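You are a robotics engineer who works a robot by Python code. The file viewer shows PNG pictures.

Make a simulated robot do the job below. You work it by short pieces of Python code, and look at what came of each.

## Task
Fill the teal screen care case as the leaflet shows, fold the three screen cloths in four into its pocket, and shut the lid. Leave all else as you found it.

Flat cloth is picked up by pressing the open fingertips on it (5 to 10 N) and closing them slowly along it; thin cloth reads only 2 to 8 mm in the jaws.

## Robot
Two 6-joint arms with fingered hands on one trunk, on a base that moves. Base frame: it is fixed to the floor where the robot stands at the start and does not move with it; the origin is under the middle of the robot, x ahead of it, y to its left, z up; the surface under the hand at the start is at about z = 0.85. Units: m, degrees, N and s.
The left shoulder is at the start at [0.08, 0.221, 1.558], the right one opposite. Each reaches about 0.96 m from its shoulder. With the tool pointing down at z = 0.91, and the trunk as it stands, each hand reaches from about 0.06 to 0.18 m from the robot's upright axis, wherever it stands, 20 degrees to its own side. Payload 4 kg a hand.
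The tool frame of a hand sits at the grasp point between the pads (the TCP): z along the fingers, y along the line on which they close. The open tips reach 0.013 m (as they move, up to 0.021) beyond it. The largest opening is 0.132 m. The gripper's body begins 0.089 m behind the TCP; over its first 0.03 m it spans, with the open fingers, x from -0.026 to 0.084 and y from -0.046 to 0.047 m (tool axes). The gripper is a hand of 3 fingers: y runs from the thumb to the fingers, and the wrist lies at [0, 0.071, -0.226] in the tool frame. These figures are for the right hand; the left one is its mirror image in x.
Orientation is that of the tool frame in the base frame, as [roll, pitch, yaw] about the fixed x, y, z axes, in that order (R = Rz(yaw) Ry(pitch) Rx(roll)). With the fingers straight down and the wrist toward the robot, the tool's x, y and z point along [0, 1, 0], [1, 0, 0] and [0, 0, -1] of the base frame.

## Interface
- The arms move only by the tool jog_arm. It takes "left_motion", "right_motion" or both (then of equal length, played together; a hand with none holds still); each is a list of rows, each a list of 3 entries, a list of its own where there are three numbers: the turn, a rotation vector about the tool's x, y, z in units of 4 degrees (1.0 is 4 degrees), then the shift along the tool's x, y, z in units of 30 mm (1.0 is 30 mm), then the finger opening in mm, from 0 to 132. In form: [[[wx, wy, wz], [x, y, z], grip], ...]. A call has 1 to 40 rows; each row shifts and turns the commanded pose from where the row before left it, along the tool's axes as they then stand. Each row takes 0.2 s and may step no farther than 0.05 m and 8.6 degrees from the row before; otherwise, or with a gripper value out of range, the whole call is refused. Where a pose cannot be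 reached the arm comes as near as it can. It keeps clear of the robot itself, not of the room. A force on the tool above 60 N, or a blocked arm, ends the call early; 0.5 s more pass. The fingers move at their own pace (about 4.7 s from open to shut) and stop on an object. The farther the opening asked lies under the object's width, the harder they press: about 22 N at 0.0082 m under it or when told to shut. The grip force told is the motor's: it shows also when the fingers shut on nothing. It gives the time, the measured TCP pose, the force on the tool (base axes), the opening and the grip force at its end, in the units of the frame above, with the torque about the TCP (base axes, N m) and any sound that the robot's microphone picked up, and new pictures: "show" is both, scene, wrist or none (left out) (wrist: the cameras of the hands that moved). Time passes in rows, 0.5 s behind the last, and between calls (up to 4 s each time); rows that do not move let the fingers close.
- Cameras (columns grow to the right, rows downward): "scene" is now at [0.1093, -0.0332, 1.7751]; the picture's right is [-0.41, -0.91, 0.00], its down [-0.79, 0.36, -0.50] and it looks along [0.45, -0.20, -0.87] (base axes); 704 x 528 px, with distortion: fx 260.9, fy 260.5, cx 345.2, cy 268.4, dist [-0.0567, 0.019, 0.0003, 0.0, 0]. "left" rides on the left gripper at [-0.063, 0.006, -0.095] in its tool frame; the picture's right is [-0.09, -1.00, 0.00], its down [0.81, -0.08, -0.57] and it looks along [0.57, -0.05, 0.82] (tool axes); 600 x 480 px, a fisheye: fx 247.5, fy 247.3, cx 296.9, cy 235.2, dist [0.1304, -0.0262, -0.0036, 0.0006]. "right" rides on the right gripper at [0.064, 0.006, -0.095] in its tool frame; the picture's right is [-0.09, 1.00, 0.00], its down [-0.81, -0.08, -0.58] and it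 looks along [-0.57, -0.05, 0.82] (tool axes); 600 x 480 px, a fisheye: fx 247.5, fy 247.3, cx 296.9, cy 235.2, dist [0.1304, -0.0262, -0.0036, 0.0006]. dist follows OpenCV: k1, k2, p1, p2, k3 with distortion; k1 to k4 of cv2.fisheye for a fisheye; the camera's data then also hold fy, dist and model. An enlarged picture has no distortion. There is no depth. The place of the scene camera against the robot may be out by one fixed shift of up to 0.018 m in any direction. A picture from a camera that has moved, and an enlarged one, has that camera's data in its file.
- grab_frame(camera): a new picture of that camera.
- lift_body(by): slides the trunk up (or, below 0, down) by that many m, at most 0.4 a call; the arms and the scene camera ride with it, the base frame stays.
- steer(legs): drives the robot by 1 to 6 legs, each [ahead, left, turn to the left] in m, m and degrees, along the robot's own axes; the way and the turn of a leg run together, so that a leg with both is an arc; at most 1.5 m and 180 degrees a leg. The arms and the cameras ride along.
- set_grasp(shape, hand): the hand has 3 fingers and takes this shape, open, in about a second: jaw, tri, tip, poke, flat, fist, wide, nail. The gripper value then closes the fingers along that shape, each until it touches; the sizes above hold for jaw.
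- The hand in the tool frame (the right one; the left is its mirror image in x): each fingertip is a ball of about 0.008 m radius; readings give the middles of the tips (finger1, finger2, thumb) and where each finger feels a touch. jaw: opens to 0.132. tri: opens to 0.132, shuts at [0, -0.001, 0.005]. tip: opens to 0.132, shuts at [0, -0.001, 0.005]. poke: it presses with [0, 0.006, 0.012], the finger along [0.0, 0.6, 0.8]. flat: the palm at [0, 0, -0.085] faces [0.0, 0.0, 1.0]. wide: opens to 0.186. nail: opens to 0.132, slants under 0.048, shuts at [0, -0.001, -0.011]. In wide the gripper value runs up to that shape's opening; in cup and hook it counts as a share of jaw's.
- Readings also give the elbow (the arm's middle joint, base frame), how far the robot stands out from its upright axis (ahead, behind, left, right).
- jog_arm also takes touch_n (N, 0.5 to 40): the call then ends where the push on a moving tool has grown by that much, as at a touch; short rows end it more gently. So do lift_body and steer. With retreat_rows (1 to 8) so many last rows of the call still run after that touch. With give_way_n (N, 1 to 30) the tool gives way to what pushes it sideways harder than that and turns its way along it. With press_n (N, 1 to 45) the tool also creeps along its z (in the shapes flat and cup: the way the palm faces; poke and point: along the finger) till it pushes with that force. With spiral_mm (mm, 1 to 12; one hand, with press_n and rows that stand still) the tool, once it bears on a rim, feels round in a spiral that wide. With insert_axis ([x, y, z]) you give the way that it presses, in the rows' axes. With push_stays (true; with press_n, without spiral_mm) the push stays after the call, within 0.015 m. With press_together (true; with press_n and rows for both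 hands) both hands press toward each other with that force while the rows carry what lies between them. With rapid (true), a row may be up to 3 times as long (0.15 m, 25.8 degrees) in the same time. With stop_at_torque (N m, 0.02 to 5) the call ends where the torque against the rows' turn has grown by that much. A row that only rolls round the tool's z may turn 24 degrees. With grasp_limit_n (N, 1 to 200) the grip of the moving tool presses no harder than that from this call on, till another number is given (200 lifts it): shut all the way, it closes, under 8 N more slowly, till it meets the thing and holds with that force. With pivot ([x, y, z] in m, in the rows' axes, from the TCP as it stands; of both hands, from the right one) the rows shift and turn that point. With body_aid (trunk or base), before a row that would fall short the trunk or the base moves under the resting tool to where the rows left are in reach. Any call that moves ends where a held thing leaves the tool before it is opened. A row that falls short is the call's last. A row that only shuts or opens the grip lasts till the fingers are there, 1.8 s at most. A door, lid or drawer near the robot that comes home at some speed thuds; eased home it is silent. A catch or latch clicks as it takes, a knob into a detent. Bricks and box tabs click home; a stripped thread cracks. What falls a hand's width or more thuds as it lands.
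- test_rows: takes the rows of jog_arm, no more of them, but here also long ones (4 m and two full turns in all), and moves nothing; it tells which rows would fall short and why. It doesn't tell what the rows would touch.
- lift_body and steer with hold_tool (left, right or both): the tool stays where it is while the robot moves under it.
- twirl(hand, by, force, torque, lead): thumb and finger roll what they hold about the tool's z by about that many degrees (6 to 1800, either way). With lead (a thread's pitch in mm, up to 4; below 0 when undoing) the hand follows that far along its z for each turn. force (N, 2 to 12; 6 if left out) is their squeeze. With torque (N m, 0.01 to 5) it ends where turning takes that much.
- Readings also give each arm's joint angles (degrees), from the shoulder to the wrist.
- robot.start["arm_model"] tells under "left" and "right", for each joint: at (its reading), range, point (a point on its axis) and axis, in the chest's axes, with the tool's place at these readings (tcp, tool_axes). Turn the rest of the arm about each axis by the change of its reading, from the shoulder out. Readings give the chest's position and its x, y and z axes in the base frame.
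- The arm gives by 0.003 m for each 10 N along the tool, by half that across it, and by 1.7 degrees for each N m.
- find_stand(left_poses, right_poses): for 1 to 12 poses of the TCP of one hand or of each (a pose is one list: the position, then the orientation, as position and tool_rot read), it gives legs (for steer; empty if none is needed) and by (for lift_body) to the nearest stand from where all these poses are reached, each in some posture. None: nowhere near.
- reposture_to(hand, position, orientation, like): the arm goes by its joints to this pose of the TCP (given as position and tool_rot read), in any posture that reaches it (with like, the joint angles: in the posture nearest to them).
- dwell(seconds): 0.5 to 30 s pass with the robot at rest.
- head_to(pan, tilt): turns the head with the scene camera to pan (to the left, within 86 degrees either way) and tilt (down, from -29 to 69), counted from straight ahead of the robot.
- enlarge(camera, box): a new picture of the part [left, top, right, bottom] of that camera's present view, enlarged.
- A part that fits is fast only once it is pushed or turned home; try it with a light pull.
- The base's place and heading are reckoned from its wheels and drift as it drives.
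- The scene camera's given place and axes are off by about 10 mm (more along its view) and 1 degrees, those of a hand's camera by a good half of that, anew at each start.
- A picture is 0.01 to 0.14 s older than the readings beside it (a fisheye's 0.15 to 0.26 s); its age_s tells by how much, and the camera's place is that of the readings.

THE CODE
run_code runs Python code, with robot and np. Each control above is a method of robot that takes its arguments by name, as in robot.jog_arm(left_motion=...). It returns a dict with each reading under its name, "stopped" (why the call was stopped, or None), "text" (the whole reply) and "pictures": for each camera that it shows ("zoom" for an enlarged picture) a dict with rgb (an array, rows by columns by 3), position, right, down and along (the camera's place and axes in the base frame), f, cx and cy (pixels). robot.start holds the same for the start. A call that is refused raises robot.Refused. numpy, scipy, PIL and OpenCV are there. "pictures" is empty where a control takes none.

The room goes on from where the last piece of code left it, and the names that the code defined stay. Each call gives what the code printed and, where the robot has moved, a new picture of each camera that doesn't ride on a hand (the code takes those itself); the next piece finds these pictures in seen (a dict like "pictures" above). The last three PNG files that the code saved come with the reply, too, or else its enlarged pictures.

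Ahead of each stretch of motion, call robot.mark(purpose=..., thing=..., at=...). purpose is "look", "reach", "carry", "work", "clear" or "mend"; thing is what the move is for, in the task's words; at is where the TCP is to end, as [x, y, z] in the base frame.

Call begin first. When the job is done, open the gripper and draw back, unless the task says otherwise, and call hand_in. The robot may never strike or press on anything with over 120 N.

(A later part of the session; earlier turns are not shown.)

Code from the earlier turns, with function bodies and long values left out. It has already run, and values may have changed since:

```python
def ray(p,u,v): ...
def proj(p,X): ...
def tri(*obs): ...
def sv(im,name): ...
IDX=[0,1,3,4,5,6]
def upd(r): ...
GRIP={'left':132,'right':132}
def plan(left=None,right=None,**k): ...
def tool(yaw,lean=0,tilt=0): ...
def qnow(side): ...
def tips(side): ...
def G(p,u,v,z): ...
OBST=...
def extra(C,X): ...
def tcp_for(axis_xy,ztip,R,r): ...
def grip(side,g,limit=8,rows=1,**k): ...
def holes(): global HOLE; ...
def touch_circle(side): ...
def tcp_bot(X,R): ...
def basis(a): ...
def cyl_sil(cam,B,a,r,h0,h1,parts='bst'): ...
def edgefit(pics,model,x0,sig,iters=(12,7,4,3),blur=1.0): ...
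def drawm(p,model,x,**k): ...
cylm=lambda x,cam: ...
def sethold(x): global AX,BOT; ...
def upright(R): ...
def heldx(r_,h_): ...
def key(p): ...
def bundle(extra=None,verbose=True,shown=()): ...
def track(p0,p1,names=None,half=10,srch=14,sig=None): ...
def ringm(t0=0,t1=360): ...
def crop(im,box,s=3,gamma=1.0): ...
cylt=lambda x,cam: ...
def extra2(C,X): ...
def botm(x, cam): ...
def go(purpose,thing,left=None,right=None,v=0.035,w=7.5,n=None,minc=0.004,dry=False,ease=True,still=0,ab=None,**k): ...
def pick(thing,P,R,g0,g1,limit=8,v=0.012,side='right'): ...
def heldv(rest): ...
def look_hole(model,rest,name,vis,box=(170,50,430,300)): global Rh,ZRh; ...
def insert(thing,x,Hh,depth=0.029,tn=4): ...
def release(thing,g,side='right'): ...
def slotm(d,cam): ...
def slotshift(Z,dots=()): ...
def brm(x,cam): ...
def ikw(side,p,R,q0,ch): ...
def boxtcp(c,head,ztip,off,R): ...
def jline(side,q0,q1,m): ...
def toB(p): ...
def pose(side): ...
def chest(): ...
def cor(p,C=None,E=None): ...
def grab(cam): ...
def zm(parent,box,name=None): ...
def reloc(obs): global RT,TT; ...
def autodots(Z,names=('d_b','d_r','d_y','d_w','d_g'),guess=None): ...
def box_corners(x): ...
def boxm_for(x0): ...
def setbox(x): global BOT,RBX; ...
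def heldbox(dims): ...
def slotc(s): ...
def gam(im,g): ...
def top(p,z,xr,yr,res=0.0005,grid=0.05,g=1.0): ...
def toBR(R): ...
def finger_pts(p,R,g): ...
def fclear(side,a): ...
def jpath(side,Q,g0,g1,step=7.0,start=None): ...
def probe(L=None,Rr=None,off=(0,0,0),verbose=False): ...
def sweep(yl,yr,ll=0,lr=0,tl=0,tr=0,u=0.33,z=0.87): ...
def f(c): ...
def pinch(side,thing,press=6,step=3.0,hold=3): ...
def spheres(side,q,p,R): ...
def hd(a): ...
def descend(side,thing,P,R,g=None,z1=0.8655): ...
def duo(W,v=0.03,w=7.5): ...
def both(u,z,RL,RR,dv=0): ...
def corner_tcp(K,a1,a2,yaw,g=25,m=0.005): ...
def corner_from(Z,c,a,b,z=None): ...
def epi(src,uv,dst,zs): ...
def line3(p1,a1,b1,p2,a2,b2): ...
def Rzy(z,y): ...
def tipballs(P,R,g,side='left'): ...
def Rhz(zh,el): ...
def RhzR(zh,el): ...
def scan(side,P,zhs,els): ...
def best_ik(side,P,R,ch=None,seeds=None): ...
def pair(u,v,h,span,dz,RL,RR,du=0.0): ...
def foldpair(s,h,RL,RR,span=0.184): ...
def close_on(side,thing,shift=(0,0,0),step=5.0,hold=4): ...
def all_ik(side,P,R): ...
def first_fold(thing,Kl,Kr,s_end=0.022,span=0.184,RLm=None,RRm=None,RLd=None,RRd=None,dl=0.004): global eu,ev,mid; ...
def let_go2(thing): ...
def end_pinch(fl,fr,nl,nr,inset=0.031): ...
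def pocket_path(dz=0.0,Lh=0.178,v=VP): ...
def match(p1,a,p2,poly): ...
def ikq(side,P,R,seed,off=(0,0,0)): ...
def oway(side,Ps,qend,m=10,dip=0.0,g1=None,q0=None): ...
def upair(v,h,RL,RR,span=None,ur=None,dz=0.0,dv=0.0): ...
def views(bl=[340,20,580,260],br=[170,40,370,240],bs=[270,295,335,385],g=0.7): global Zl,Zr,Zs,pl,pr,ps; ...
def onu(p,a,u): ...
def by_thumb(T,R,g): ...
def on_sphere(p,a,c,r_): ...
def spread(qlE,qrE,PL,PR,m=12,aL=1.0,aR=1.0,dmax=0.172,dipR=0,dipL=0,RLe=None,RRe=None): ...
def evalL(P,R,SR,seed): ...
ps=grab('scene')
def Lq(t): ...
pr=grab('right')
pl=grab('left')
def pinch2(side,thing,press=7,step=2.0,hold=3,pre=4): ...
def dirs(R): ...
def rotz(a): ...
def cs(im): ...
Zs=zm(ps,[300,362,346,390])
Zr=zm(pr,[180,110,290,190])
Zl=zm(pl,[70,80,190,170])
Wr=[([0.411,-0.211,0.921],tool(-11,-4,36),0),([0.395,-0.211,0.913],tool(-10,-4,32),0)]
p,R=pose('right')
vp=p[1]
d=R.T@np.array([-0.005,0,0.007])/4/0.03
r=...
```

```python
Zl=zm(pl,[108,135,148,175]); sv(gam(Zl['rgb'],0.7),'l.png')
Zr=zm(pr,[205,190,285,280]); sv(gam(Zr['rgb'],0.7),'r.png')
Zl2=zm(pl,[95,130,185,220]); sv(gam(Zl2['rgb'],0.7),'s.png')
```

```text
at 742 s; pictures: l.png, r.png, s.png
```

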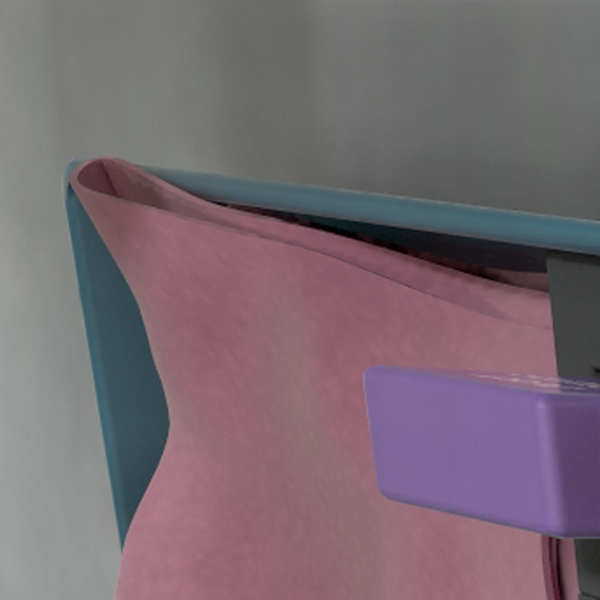

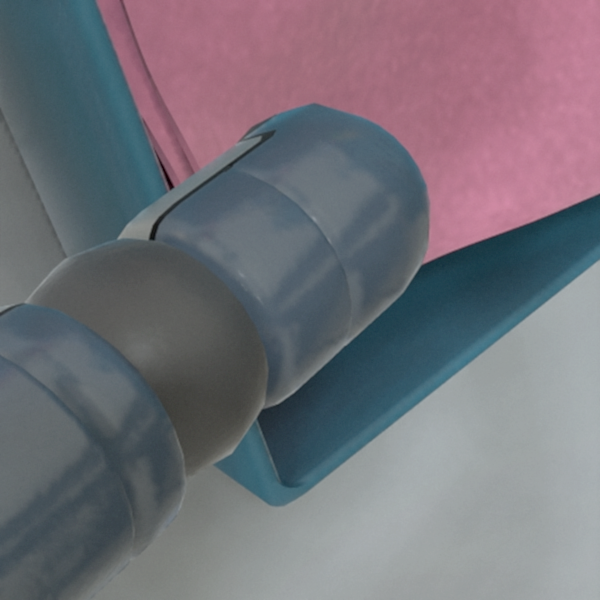

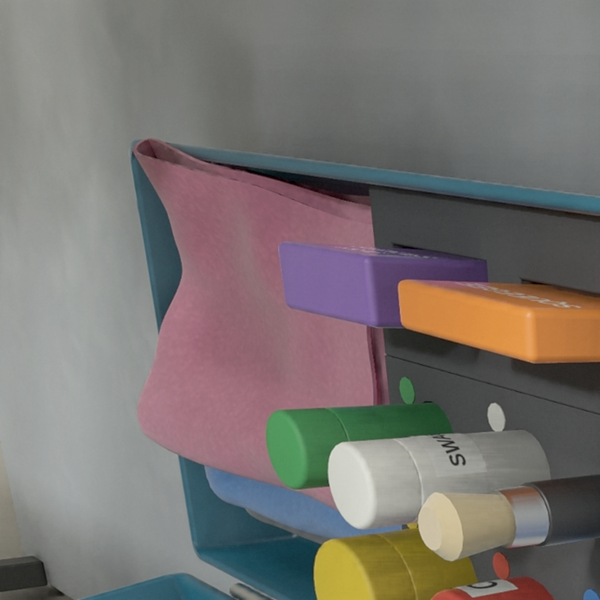

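```python
for a in [(74,180),(105,157),(130,165),(250,212)]:
    o,d=ray(cor(Zl),*a); print(a,[(o+d*(v_-o[1])/d[1]).round(4).tolist() for v_ in (-0.25,-0.265)])
for a in [(66,190),(150,165),(150,180),(400,205),(400,225)]: print('rim',a,G(Zl,*a,0.892))
print('pink right edge',[G(Zr,*a,0.893).round(4).tolist() for a in [(425,263),(600,195)]],'rim inner',G(Zr,170,190,0.892),G(Zr,262,420,0.892),G(Zr,285,487,0.892))
print('left cam',cor(pl)['position'],'right cam',cor(pr)['position'])
Zs=zm(ps,[330,220,435,300]); sv(gam(Zs['rgb'],0.7),'s.png')
sv(gam(pr['rgb'],0.7),'r.png')
Zl2=zm(pl,[70,170,250,350]); sv(gam(Zl2['rgb'],0.7),'l.png')
```

```text
(74, 180) [[0.3651, -0.25, 0.9006], [0.3656, -0.265, 0.8956]]
(105, 157) [[0.361, -0.25, 0.896], [0.3614, -0.265, 0.8909]]
(130, 165) [[0.3617, -0.25, 0.8928], [0.3622, -0.265, 0.8876]]
(250, 212) [[0.3671, -0.25, 0.8768], [0.3677, -0.265, 0.8711]]
rim (66, 190) [ 0.3679 -0.28    0.892 ]
rim (150, 165) [ 0.3612 -0.2445  0.892 ]
rim (150, 180) [ 0.3636 -0.2453  0.892 ]
rim (400, 205) [ 0.3604 -0.1601  0.892 ]
rim (400, 225) [ 0.3632 -0.1608  0.892 ]
pink right edge [[0.3945, -0.2644, 0.893], [0.4355, -0.2761, 0.893]] rim inner [ 0.3573 -0.2269  0.892 ] [ 0.3587 -0.272   0.892 ] [ 0.3586 -0.287   0.892 ]
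left cam [0.3478 0.2389 1.062 ] right cam [ 0.275  -0.1057  1.0651]
at 742 s; pictures: s.png, r.png, l.png
```

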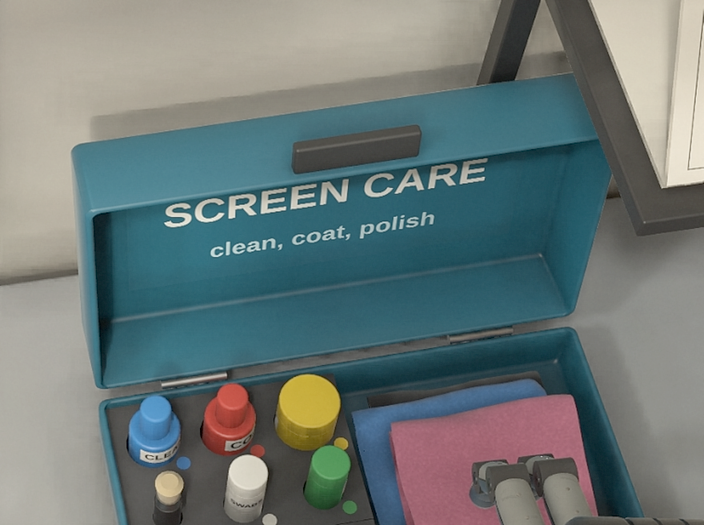

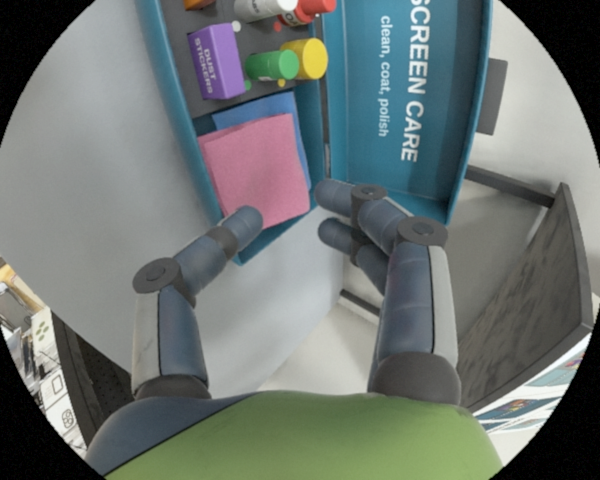

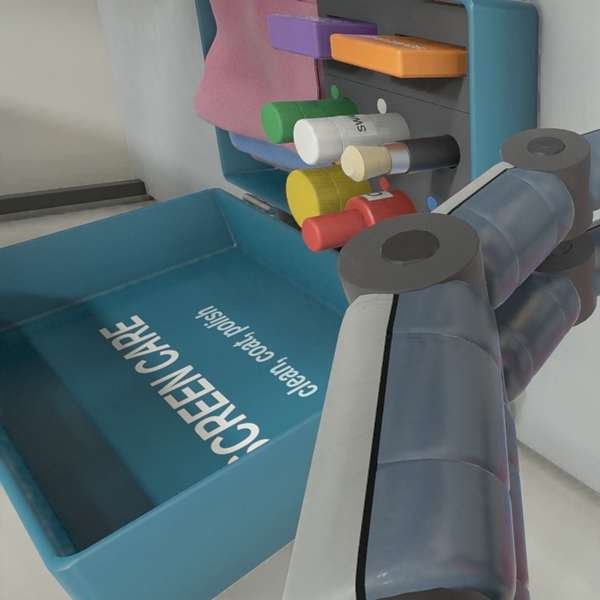

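```python
Rn=tool(-35,-3,29); g_=24
Wr=[(by_thumb([0.365,-0.235,0.935],tool(-27,-3,36),g_),tool(-27,-3,36),g_),(by_thumb([0.378,-0.249,0.908],Rn,g_),Rn,g_),(by_thumb([0.380,-0.249,0.8925],Rn,g_),Rn,g_)]
ab=plan(right=Wr,v=0.011,w=5); print(probe(None,[(a[0],a[1]) for a in ab['right']]))
p_,R_,_=ab['right'][-1]; q_,e=ikq('right',p_,R_,qnow('right')[IDX])
print([(n,c.round(3).tolist(),r_) for n,c,r_ in spheres('right',q_,p_,R_) if n in('thumbIP','pip','wrist','body','cam')])
go('work','pink screen cloth',ab=ab,dry=True)
```

```text
ok
[('wrist', [0.361, -0.22, 1.137], 0.053), ('body', [0.338, -0.213, 0.992], 0.03), ('body', [0.364, -0.23, 1.015], 0.033), ('cam', [0.399, -0.167, 0.999], 0.022), ('thumbIP', [0.34, -0.219, 0.921], 0.014), ('pip', [0.416, -0.255, 0.966], 0.014), ('pip', [0.402, -0.275, 0.967], 0.014)]
right end q [  16.   -1.   90.    1. -100.   20.] min margin 12 ikerr 0.0000
{('right', 'shelf'): (-0.009, 'wrist', 14), ('right', 'case'): (0.016, 'thumbIP', 14)}
NOT RUN -0.009 14
at 742 s; pictures: scene
```

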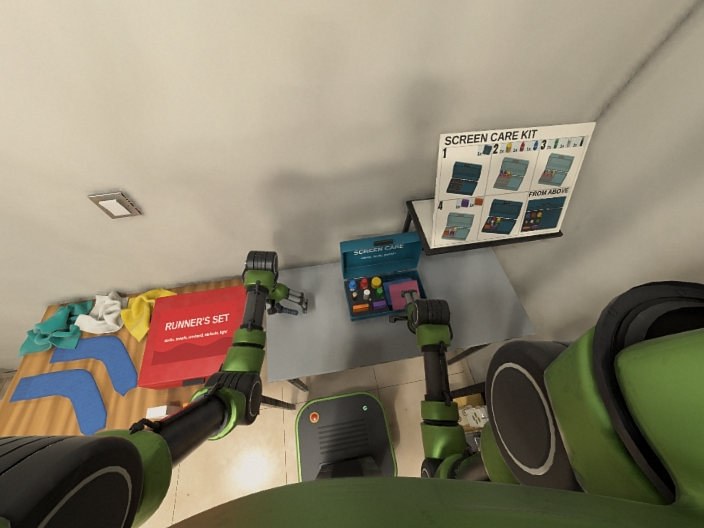

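```python
for yw,ln,tl in [(-35,-3,38),(-35,-3,42),(-45,-3,40),(-50,-8,38),(-55,-6,40),(-40,0,40)]:
    Rn=tool(yw,ln,tl)
    out=[]
    for T in ([0.380,-0.249,0.8925],[0.39,-0.249,0.892],[0.39,-0.245,0.915]):
        p_=by_thumb(T,Rn,g_); q_,e=ikq('right',p_,Rn,qnow('right')[IDX]); S=spheres('right',q_,p_,Rn); lo,hi=map(np.array,OBST['shelf'])
        out.append(round(min(np.linalg.norm(np.maximum(np.maximum(lo-c,c-hi),0))-r_ for n,c,r_ in S),3))
    ip=[c for n,c,r_ in spheres('right',q_,by_thumb([0.380,-0.249,0.8925],Rn,g_),Rn) if n=='thumbIP'][0]; T=np.array([0.380,-0.249,0.8925]); x=T+(ip-T)*(0.357-T[0])/(ip[0]-T[0])
    print(yw,ln,tl,'shelf',out,'link over rim',round(x[2]-0.009-0.892,4),q_[IDX].round(),round(e,4))
```

```text
-35 -3 38 shelf [np.float64(0.026), np.float64(0.017), np.float64(0.018)] link over rim 0.0021 [ 13.  -5.  97.  -2. -95.  22.] 0.0
-35 -3 42 shelf [np.float64(0.042), np.float64(0.033), np.float64(0.034)] link over rim -0.0001 [ 12.  -7.  98.  -4. -90.  23.] 0.0
-45 -3 40 shelf [np.float64(0.028), np.float64(0.02), np.float64(0.021)] link over rim 0.0026 [ 11.  -5.  96.  -3. -93.  34.] 0.0
-50 -8 38 shelf [np.float64(0.013), np.float64(0.007), np.float64(0.009)] link over rim 0.0056 [  8.  -1.  92.  -5. -98.  42.] 0.0
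-55 -6 40 shelf [np.float64(0.019), np.float64(0.013), np.float64(0.015)] link over rim 0.0056 [  8.  -2.  93.  -4. -95.  47.] 0.0
-40 0 40 shelf [np.float64(0.035), np.float64(0.026), np.float64(0.027)] link over rim 0.0016 [ 13.  -6.  98.  -0. -91.  27.] 0.0
at 742 s; pictures: none, as the robot has not moved
```

```python
Rn=tool(-35,-3,38); Rm_=tool(-26,-3,41)
Wr=[(by_thumb([0.362,-0.232,0.932],Rm_,g_),Rm_,g_),(by_thumb([0.378,-0.249,0.911],Rn,g_),Rn,g_)]
r=go('reach','pink screen cloth',right=Wr,v=0.013,w=5.5,still=1)
views([108,135,158,185],[200,150,360,310],[385,275,440,325])
```

```text
right end q [ 14.  -7.  98.  -2. -94.  21.] min margin 21 ikerr 0.0000
{('right', 'shelf'): (0.028, 'wrist', 10), ('right', 'case'): (0.028, 'thumbIP', 10)}
t 744.5 stopped: None chest z 1.5567 []
  right [ 0.3893 -0.2569  0.9272] err [-0.  -0.9  0.8] [-0.3 -0.2 -0.1] F [ 0.3 -0.3  0.1] w 0.0254 gf 0.0
at 745 s; pictures: scene, l.png, r.png, s.png
```

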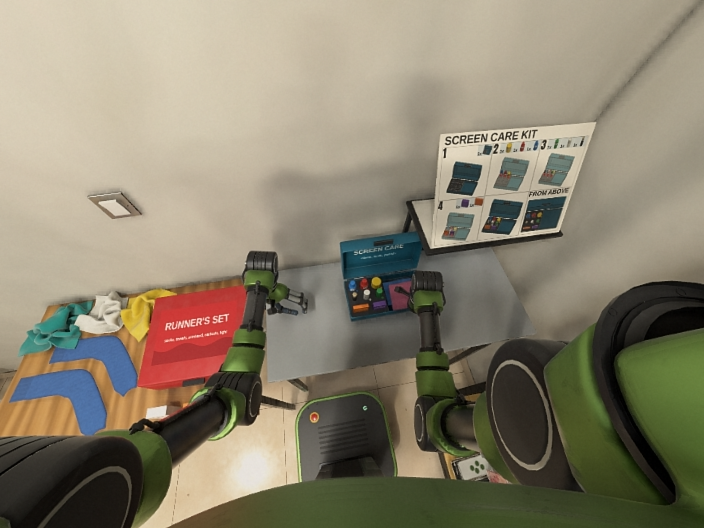

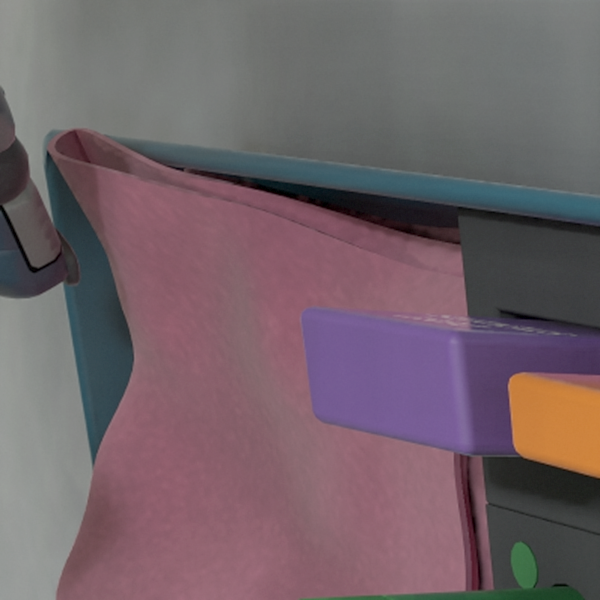

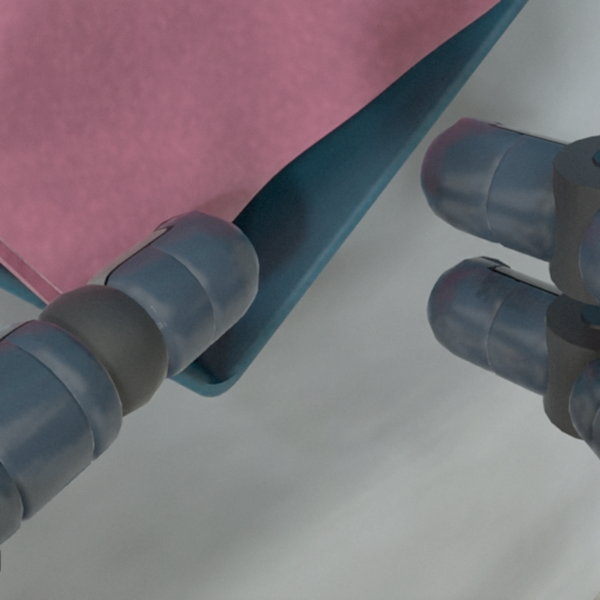

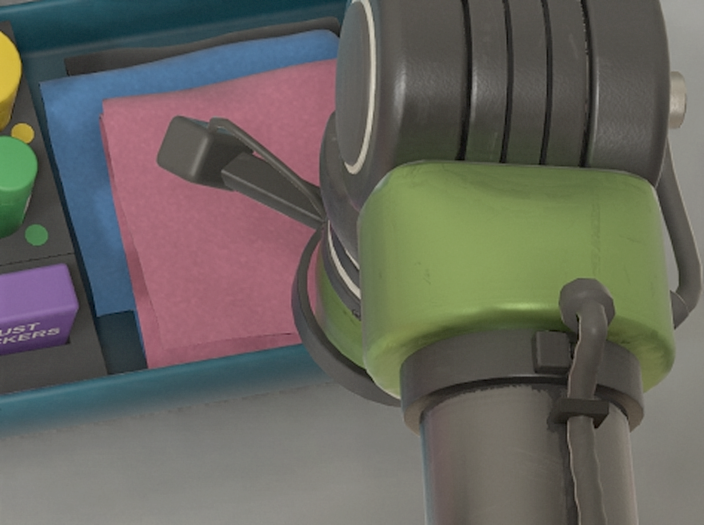

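```python
Wr=[(by_thumb([0.381,-0.251,0.892],Rn,g_),Rn,g_),(by_thumb([0.387,-0.251,0.889],Rn,g_),Rn,g_),(by_thumb([0.393,-0.251,0.889],Rn,g_),Rn,g_),(by_thumb([0.391,-0.247,0.912],Rn,g_),Rn,g_)]
r=go('work','pink screen cloth',right=Wr,v=0.005,w=5.5,still=2,touch_n=5,minc=0.003)
views([108,135,158,185],[180,150,360,330],[385,275,440,325])
```

```text
right end q [ 13.  -5.  96.  -2. -94.  22.] min margin 21 ikerr 0.0000
{('right', 'shelf'): (0.013, 'wrist', 8), ('right', 'table'): (0.045, 'thumbIP', 7), ('right', 'case'): (0.003, 'thumbIP', 7), ('right', 'items'): (0.041, 'cam', 6)}
t 747.8 stopped: None chest z 1.5567 []
  right [ 0.4024 -0.2541  0.9274] err [ 0.1 -0.1 -0. ] [-0.3 -0.2 -0. ] F [ 0.2 -0.4 -0.7] w 0.0254 gf 0.1
at 748 s; pictures: scene, l.png, r.png, s.png
```

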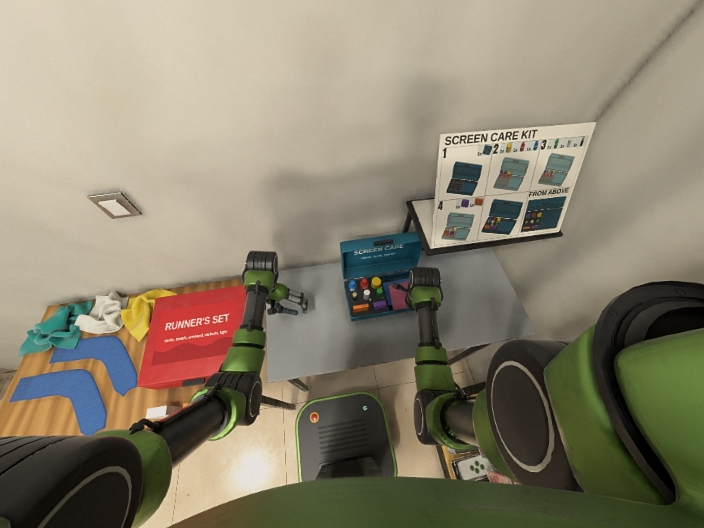

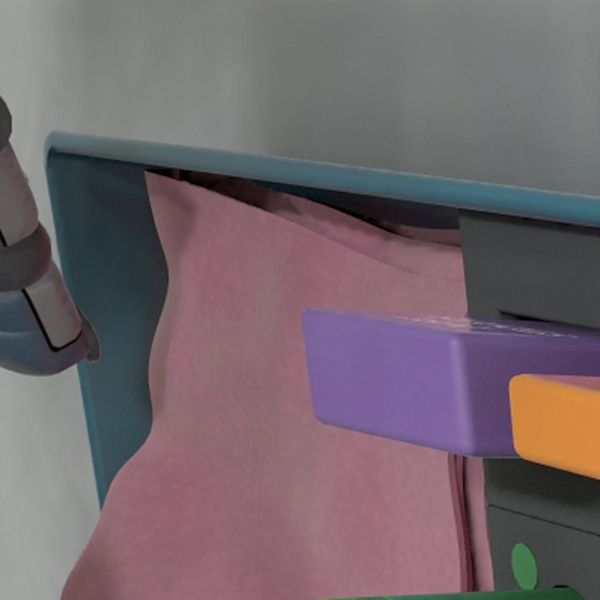

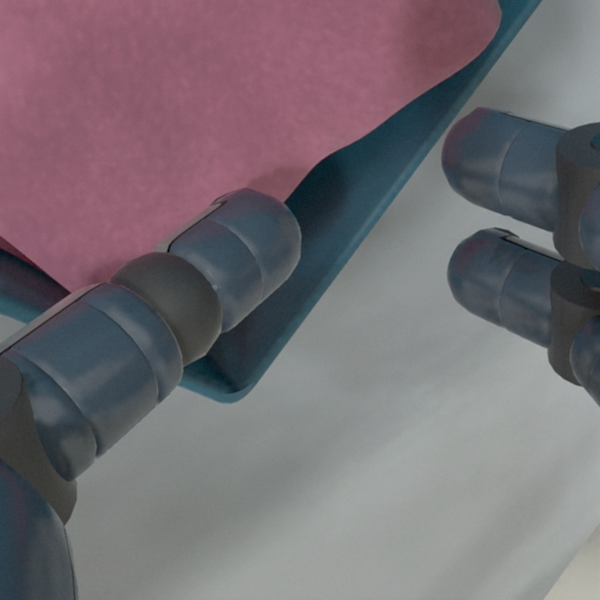

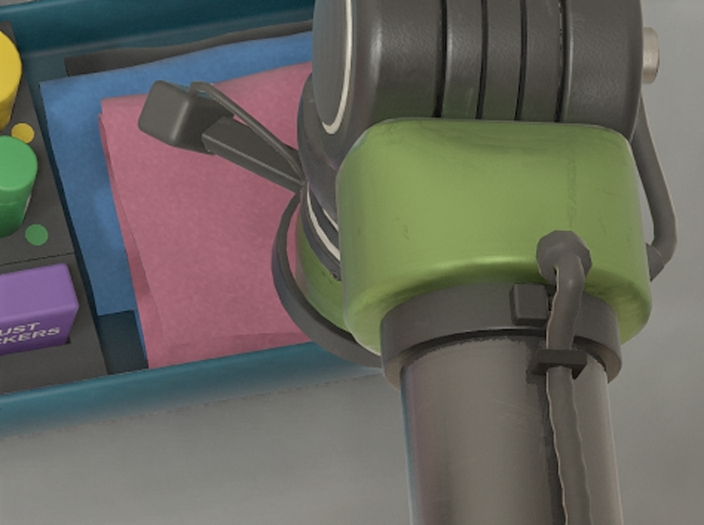

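```python
Zs=zm(ps,[330,220,435,300]); sv(gam(Zs['rgb'],0.7),'s.png')
Zl=zm(pl,[40,170,260,380]); sv(gam(Zl['rgb'],0.7),'l.png')
sv(gam(pr['rgb'],0.7),'r.png')
```

```text
at 748 s; pictures: s.png, l.png, r.png
```

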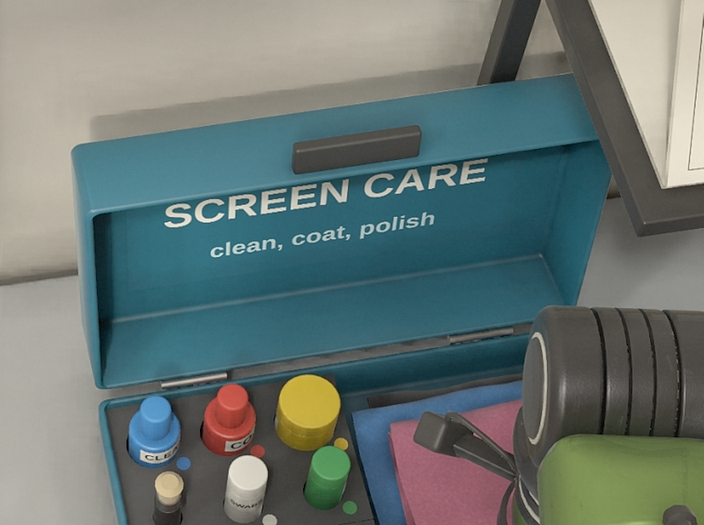

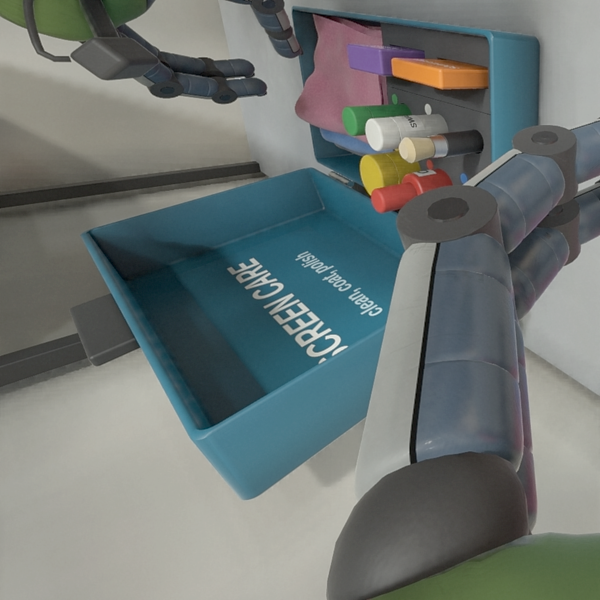

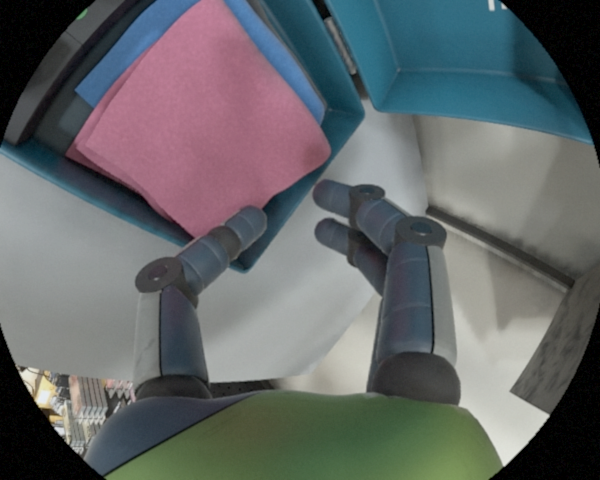

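```python
print('rim TL',tri((cor(Zs),91,210),(cor(Zl),193,441)))
print('outer TL',tri((cor(Zs),73,148),(cor(Zl),246,499)))
Zl2=zm(pl,[80,250,130,315]); sv(gam(Zl2['rgb'],0.6),'l.png')
Zs2=zm(ps,[368,232,398,254]); sv(gam(Zs2['rgb'],0.6),'s.png')
print('hinge L',[G(Zs,*a,0.893).round(4) for a in [(162,384),(227,376),(450,338),(512,331)]])
print('rim TR',on_sphere(Zl,(82,236),np.array([0.509,-0.293,0.893]),0.158))
```

```text
rim TL (array([0.5416, 0.0062, 1.0444]), [0.0029, 0.0029])
outer TL (array([0.5897, 0.0088, 1.0347]), [0.0025, 0.0025])
hinge L [array([ 0.5087, -0.0324,  0.893 ]), array([ 0.5079, -0.072 ,  0.893 ]), array([ 0.5122, -0.2115,  0.893 ]), array([ 0.511 , -0.2502,  0.893 ])]
rim TR [array([ 0.548 , -0.2753,  1.0451]), array([ 0.5531, -0.2883,  1.0446])]
at 748 s; pictures: l.png, s.png
```

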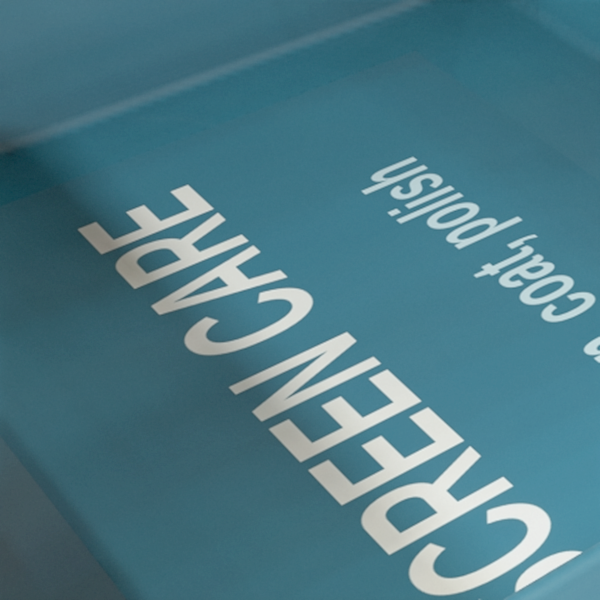

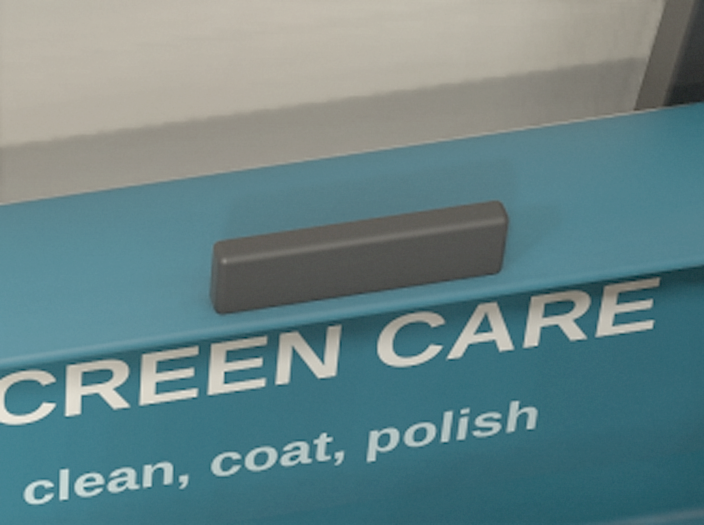

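```python
o=cor(Zl); d=ray(Zl,103,330)[1]; c=proj(pl,Zl['position']+d)[0]; print(c)
Zl2=zm(pl,[int(c[0])-25,int(c[1])-25,int(c[0])+25,int(c[1])+25]); sv(gam(Zl2['rgb'],0.6),'l.png')
```

```text
[ 47.8964 298.3143]
at 748 s; pictures: l.png
```

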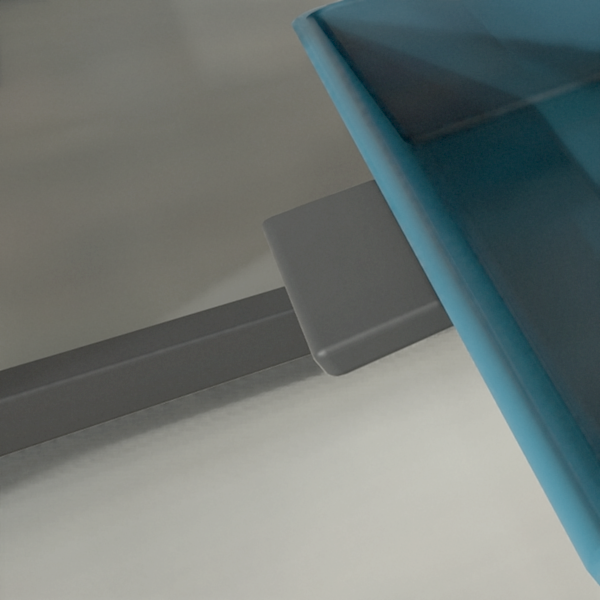

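```python
HG=np.array([0.510,0,0.893])
pts={'tab top front L':tri((cor(Zs2),222,262),(cor(Zl2),321,354)),'tab top back L':tri((cor(Zs2),214,243),(cor(Zl2),331,377)),'tab top front R':tri((cor(Zs2),505,217),(cor(Zl2),265,222)),
     'rim TL':tri((cor(Zs),91,210),(cor(Zl),193,441)),'outer TL':tri((cor(Zs),73,148),(cor(Zl),246,499))}
X=pts['rim TL'][0]-HG; A0=np.degrees(np.arctan2(X[2],-X[0])); print('angle',A0)
def lidf(a): a=np.radians(a); return np.array([-np.cos(a),0,np.sin(a)]),np.array([np.sin(a),0,np.cos(a)])
for k,(X,e) in pts.items():
    er,en=lidf(A0); print(k,X.round(4),e,'r %.4f n %.4f'%((X-HG)@er,(X-HG)@en))
# older right-camera picture is gone; use the present scene ray for the tab foot
print([G(Zs2,218,313,z).round(4) for z in (1.040,1.044)])
```

```text
angle 101.78983553806997
tab top front L [ 0.5507 -0.1063  1.0605] [0.0029, 0.0029] r 0.1723 n 0.0056
tab top back L [ 0.5563 -0.1057  1.0604] [0.0029, 0.0029] r 0.1733 n 0.0111
tab top front R [ 0.5526 -0.1744  1.0608] [0.0028, 0.0028] r 0.1729 n 0.0074
rim TL [0.5416 0.0062 1.0444] [0.0029, 0.0029] r 0.1547 n -0.0000
outer TL [0.5897 0.0088 1.0347] [0.0025, 0.0025] r 0.1550 n 0.0491
[array([ 0.5475, -0.1084,  1.04  ]), array([ 0.5448, -0.1074,  1.044 ])]
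at 748 s; pictures: none, as the robot has not moved
```

```python
VL=-0.138
def by_fing(F,R,g): return np.array(F,float)-(g/2000+0.008)*R[:,1]-0.005*R[:,2]
def arcp(a,tl,g,r_=0.167,n_=0.021,yw=0):
    er,en=lidf(a); R=tool(yw,0,tl); return (by_fing(HG+[0,VL,0]+er*r_+en*n_,R,g),R,g)
for a,tls in [(106,(35,42,50,58)),(85,(35,42,50,58)),(60,(35,45,55)),(30,(45,55,65)),(0,(60,70,80))]:
    for tl in tls:
        p_,R_,_=arcp(a,tl,22); q_,e=ikq('right',p_,R_,[0,-10,105,0,-90,0]); S=spheres('right',q_,p_,R_)
        cl={o:round(min(np.linalg.norm(np.maximum(np.maximum(np.array(OBST[o][0])-c,c-np.array(OBST[o][1])),0))-r_ for n,c,r_ in S),3) for o in ('shelf','wall','table')}
        print(a,tl,p_.round(3),q_[IDX].round(),round(e,4),cl)
```

```text
106 35 [ 0.558 -0.138  1.041] [   2.   17.   89.   -0. -111.   -2.] 0.0 {'shelf': np.float64(0.027), 'wall': np.float64(0.047), 'table': np.float64(0.185)}
106 42 [ 0.559 -0.138  1.039] [   3.   13.   93.    0. -103.   -2.] 0.0 {'shelf': np.float64(0.027), 'wall': np.float64(0.054), 'table': np.float64(0.174)}
106 50 [ 0.56  -0.138  1.036] [  3.   8.  96.   0. -94.  -3.] 0.0 {'shelf': np.float64(0.03), 'wall': np.float64(0.061), 'table': np.float64(0.163)}
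106 58 [ 0.562 -0.138  1.034] [  3.   4.  97.   1. -83.  -3.] 0.0 {'shelf': np.float64(0.031), 'wall': np.float64(0.068), 'table': np.float64(0.151)}
85 35 [ 0.498 -0.138  1.054] [   3.    8.  103.   -0. -115.   -3.] 0.0046 {'shelf': np.float64(0.027), 'wall': np.float64(0.107), 'table': np.float64(0.198)}
85 42 [ 0.499 -0.138  1.052] [   3.    4.  106.    0. -108.   -3.] 0.0 {'shelf': np.float64(0.027), 'wall': np.float64(0.114), 'table': np.float64(0.188)}
85 50 [ 0.5   -0.138  1.05 ] [  3.  -1. 108.   0. -98.  -3.] 0.0 {'shelf': np.float64(0.027), 'wall': np.float64(0.121), 'table': np.float64(0.176)}
85 58 [ 0.502 -0.138  1.048] [  3.  -5. 109.   1. -86.  -3.] 0.0 {'shelf': np.float64(0.033), 'wall': np.float64(0.128), 'table': np.float64(0.165)}
60 35 [ 0.426 -0.138  1.041] [   3.   -3.  113.   -0. -115.   -3.] 0.003 {'shelf': np.float64(0.046), 'wall': np.float64(0.179), 'table': np.float64(0.185)}
60 45 [ 0.428 -0.138  1.038] [   4.   -9.  116.    0. -103.   -4.] 0.0 {'shelf': np.float64(0.062), 'wall': np.float64(0.188), 'table': np.float64(0.17)}
60 55 [ 0.43  -0.138  1.035] [  4. -15. 117.   1. -88.  -4.] 0.0 {'shelf': np.float64(0.066), 'wall': np.float64(0.197), 'table': np.float64(0.156)}
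30 45 [ 0.359 -0.138  0.985] [  5. -20. 117.   0. -92.  -5.] 0.0 {'shelf': np.float64(0.108), 'wall': np.float64(0.257), 'table': np.float64(0.117)}
30 55 [ 0.361 -0.138  0.982] [  5. -25. 116.   1. -76.  -5.] 0.0 {'shelf': np.float64(0.115), 'wall': np.float64(0.266), 'table': np.float64(0.102)}
30 65 [ 0.363 -0.138  0.98 ] [  6. -29. 113.   3. -60.  -7.] 0.0 {'shelf': np.float64(0.122), 'wall': np.float64(0.274), 'table': np.float64(0.089)}
0 60 [ 0.329 -0.138  0.9  ] [  7. -29. 102.   3. -53.  -8.] 0.0 {'shelf': np.float64(0.196), 'wall': np.float64(0.303), 'table': np.float64(0.015)}
0 70 [ 0.332 -0.138  0.898] [  8. -30.  96.   7. -37. -12.] 0.0 {'shelf': np.float64(0.205), 'wall': np.float64(0.311), 'table': np.float64(0.002)}
0 80 [ 0.335 -0.138  0.896] [  9. -29.  89.  17. -21. -23.] 0.0 {'shelf': np.float64(0.214), 'wall': np.float64(0.318), 'table': np.float64(-0.01)}
at 748 s; pictures: none, as the robot has not moved
```

```python
p0,R0n=pose('right')
for vl in (-0.138,-0.122):
  VL=vl
  for yw in (0,-10,-18):
    res=[]
    for tl in (52,58,64,70):
        Wt=[([0.39,-0.19,0.97],tool(-15,0,42))]+[arcp(a,t_,10,yw=yw)[:2] for a,t_ in [(60,42),(40,42+(tl-42)*0.35),(20,42+(tl-42)*0.7),(10,42+(tl-42)*0.87),(0,tl)]]
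        res.append(probe(None,Wt)[:60])
    print(vl,yw,res)
```

```text
-0.138 0 ['ok', 'ok', 'ok', 'ok']
-0.138 -10 ['ok', 'ok', 'ok', 'ok']
-0.138 -18 ['ok', 'ok', 'ok', 'ok']
-0.122 0 ['ok', 'ok', 'ok', 'ok']
-0.122 -10 ['ok', 'ok', 'ok', 'ok']
-0.122 -18 ['ok', 'ok', 'ok', 'ok']
at 748 s; pictures: scene
```

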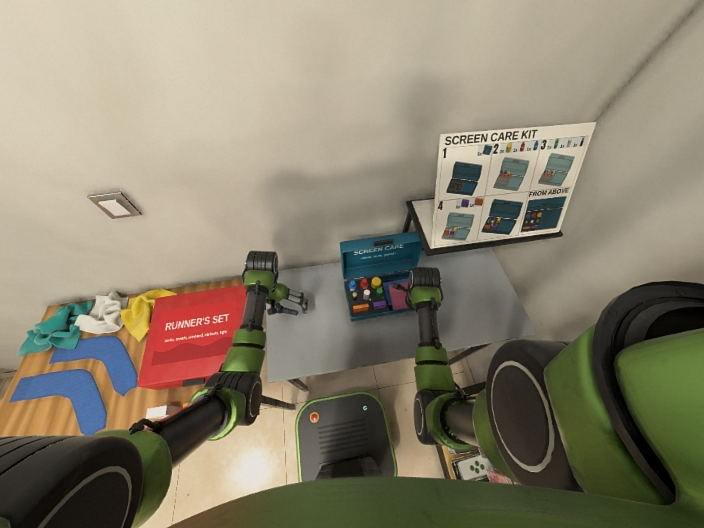

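```python
VL=-0.138
Pa=arcp(103,39,48,r_=0.192,n_=0.026); print(Pa[0],[c.round(3) for c,_ in tipballs(*Pa)])
Wr=[([0.39,-0.205,0.965],tool(-22,-2,41),30),([0.425,-0.148,1.02],tool(-6,0,44),42),([0.49,-0.138,1.062],tool(0,0,42),48),Pa]
ab=plan(right=Wr,v=0.018,w=6)
# fingertip clearance to the tab and rim on the way
er,en=lidf(102); m=9
for p,R,g in ab['right']:
    for c,_ in tipballs(p,R,g):
        x=np.array([(c-HG)@er,(c-HG)@en])
        for lo,hi in (((0.151,0),(0.155,0.049)),((0.155,0.006),(0.175,0.013))): m=min(m,np.linalg.norm(np.maximum(np.maximum(np.array(lo)-x,x-np.array(hi)),0))-0.008)
print('tip clearance',m)
OB_lid=OBST.pop('lid')
ok_=probe(None,[(a[0],a[1]) for a in ab['right']]); print(ok_)
if m>0.004 and ok_=='ok':
    r=go('reach','lid of the teal case',ab=ab,still=2)
    if r: views([10,240,120,350],[190,110,410,330],[345,220,435,300])
```

```text
[ 0.5505 -0.138   1.058 ] [array([ 0.579, -0.126,  1.074]), array([ 0.579, -0.15 ,  1.074]), array([ 0.528, -0.138,  1.035])]
tip clearance 0.006520802359221024
ok
right end q [   3.   14.   95.   -0. -110.   -2.] min margin 4 ikerr 0.0000
{('right', 'shelf'): (0.025, 'wrist', 1), ('right', 'case'): (0.031, 'thumbIP', 1)}
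t 751.9 stopped: None chest z 1.5568 []
  right [ 0.5509 -0.1384  1.0575] err [ 0.4 -0.4 -0.5] [0.3 0.3 0.2] F [ 0.1 -0.3  0.3] w 0.0469 gf 0.1
at 752 s; pictures: scene, l.png, r.png, s.png
```

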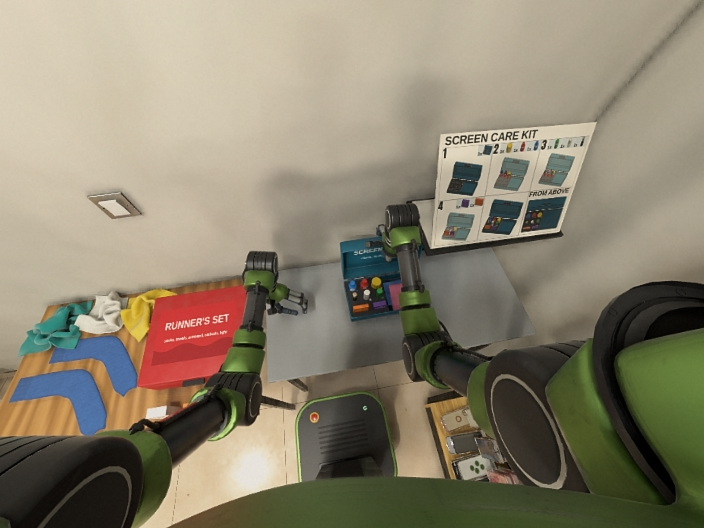

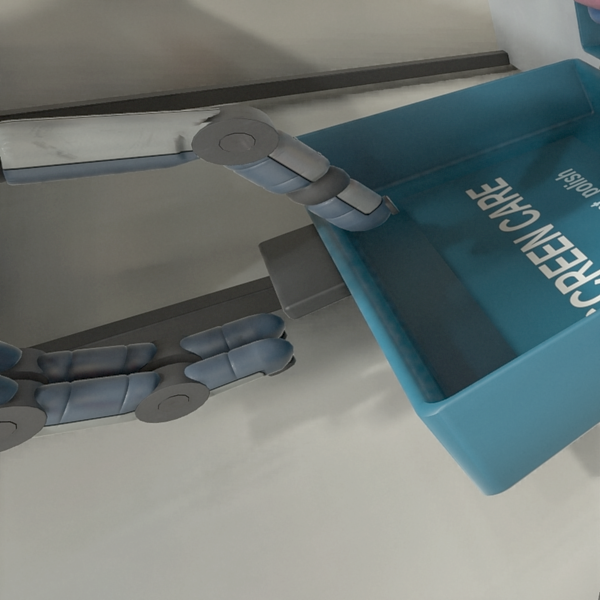

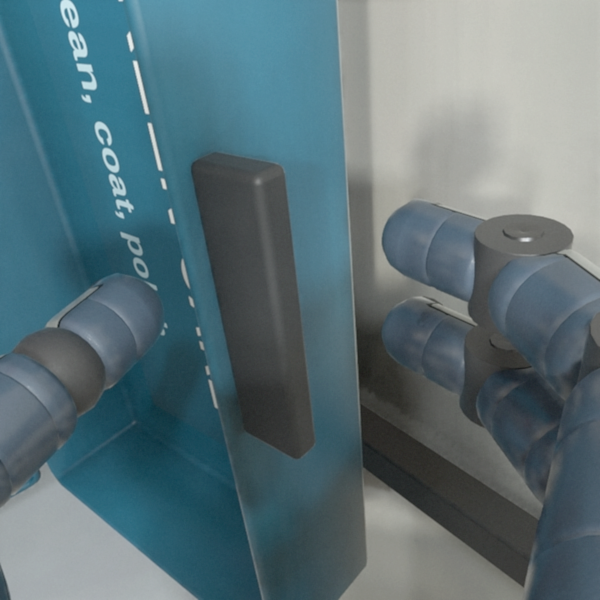

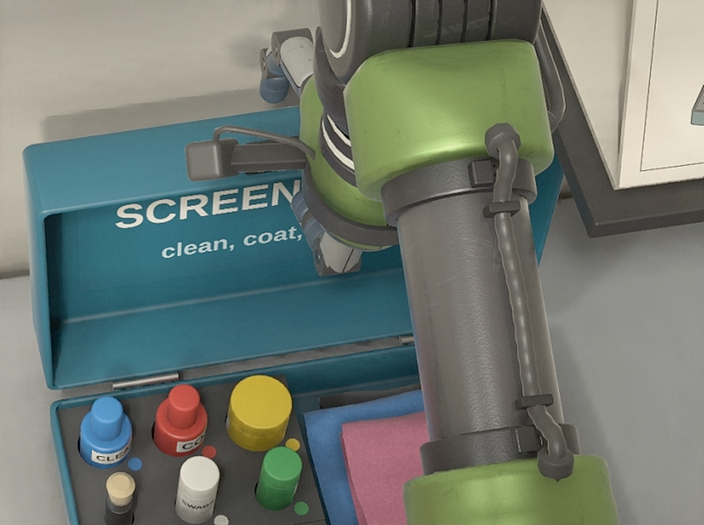

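```python
er,en=lidf(102)
for k,a,b in [('front L',(258,180),(222,262)),('back L',(283,167),(214,243)),('front R',(298,455),(505,217)),('back R',(315,443),(500,202)),('foot L',(192,165),(218,313))]:
    X,e=tri((cor(Zr),*a),(cor(Zs2),*b)); print(k,X.round(4),e,'r %.4f n %.4f'%((X-HG)@er,(X-HG)@en))
Za=zm(ps,[338,268,402,324]); sv(gam(Za['rgb'],0.75),'s.png')
Zb=zm(ps,[425,115,600,255]); sv(Zb['rgb'],'l.png')
Zc=zm(ps,[512,186,578,240]); sv(gam(Zc['rgb'],0.8),'r.png')
```

```text
front L [ 0.541  -0.1048  1.0716] [0.0009, 0.0009] r 0.1811 n -0.0068
back L [ 0.5437 -0.103   1.0751] [0.0007, 0.0007] r 0.1851 n -0.0049
front R [ 0.5476 -0.174   1.0646] [0.0006, 0.0006] r 0.1756 n 0.0011
back R [ 0.5527 -0.1741  1.0642] [0.001, 0.001] r 0.1763 n 0.0062
foot L [ 0.5438 -0.1075  1.0468] [0.0011, 0.0011] r 0.1575 n 0.0011
at 752 s; pictures: s.png, l.png, r.png
```

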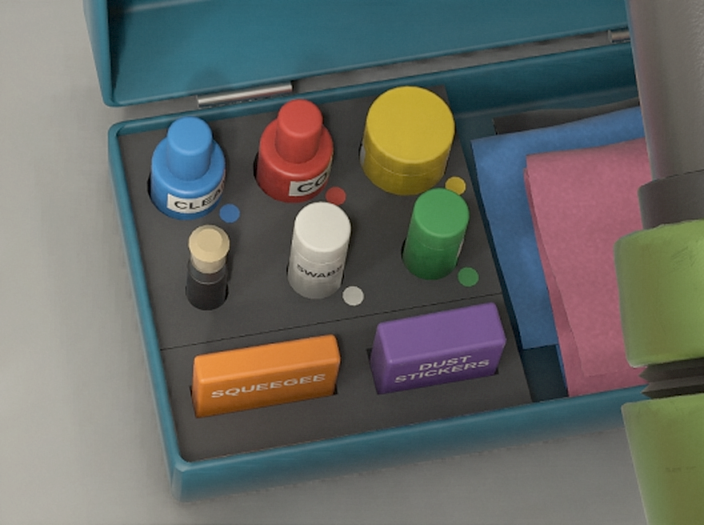

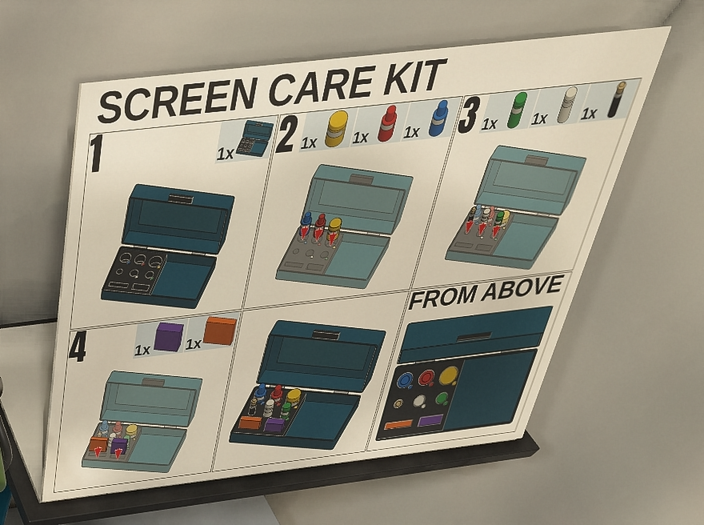

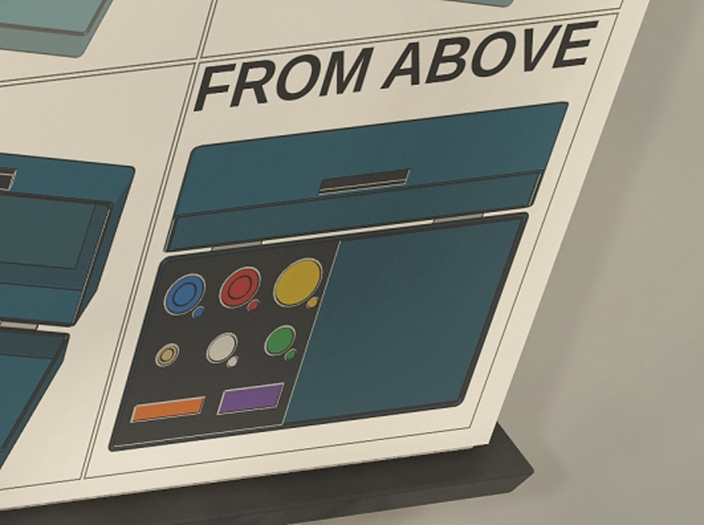

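```python
for k,a,v_ in [('front L',(258,180),-0.1065),('back L',(283,167),-0.1055),('front R',(298,455),-0.1745),('back R',(315,443),-0.1745),('foot L',(192,165),-0.1065)]:
    o,d=ray(cor(Zr),*a); X=o+d*(v_-o[1])/d[1]; print(k,X.round(4),'r %.4f n %.4f'%((X-HG)@er,(X-HG)@en))
for k,a,b in [('front L',(258,180),(321,354)),('back L',(283,167),(331,377)),('front R',(298,455),(265,222))]:
    X,e=tri((cor(Zr),*a),(cor(Zl2),*b)); print(k,X.round(4),e,'r %.4f n %.4f'%((X-HG)@er,(X-HG)@en))
print([( round((c-HG)@er,4),round((c-HG)@en,4)) for c in tips('right')])
```

```text
front L [ 0.5444 -0.1065  1.0682] r 0.1785 n -0.0027
back L [ 0.549  -0.1055  1.0691] r 0.1804 n 0.0016
front R [ 0.5484 -0.1745  1.0645] r 0.1757 n 0.0019
back R [ 0.5538 -0.1745  1.0643] r 0.1767 n 0.0073
foot L [ 0.5418 -0.1065  1.0522] r 0.1623 n -0.0020
front L [ 0.5523 -0.1088  1.0608] [0.0027, 0.0027] r 0.1729 n 0.0065
back L [ 0.5582 -0.1083  1.0606] [0.0026, 0.0026] r 0.1740 n 0.0123
front R [ 0.5532 -0.1768  1.0617] [0.003, 0.003] r 0.1740 n 0.0072
[(np.float64(0.1915), np.float64(0.0302)), (np.float64(0.1898), np.float64(0.0293)), (np.float64(0.141), np.float64(-0.0117))]
at 752 s; pictures: none, as the robot has not moved
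```

```python
Wr=[arcp(103,39,48,r_=0.172,n_=0.026),arcp(100.5,39.5,46,r_=0.167,n_=0.023),arcp(95,40,42),arcp(88,41,36),arcp(80,42,29)]
r=go('work','lid of the teal case',right=Wr,v=0.009,w=5,still=3)
if r: print(r['text'][-300:]); views([20,190,180,350],[190,110,410,330],[335,235,435,325])
```

```text
right end q [   3.    1.  109.    0. -108.   -3.] min margin 6 ikerr 0.0000
{('right', 'shelf'): (0.026, 'block', 1)}
t 754.8 stopped: None chest z 1.5568 []
  right [ 0.4825 -0.1372  1.0499] err [0.9 0.8 0.1] [-0.2  0.2  0.1] F [ 0.8 -0.3 -0.2] w 0.0304 gf 0.0
170.0, -160.0]
trunk travel left (down, up): [-0.81, 0.03]
robot x, y, heading: [-0.0603, 0.1217, -12.7]
stands out: [0.59, 0.29, 0.3, 0.3]
chest position: [-0.0556, 0.118, 1.5568]
chest axes: [[0.9763, -0.2165, -0.0022], [0.2165, 0.9763, 0.0002], [0.0021, -0.0007, 1.0]]
head pan, tilt: [-9.9, 60.1]
at 755 s; pictures: scene, l.png, r.png, s.png
```

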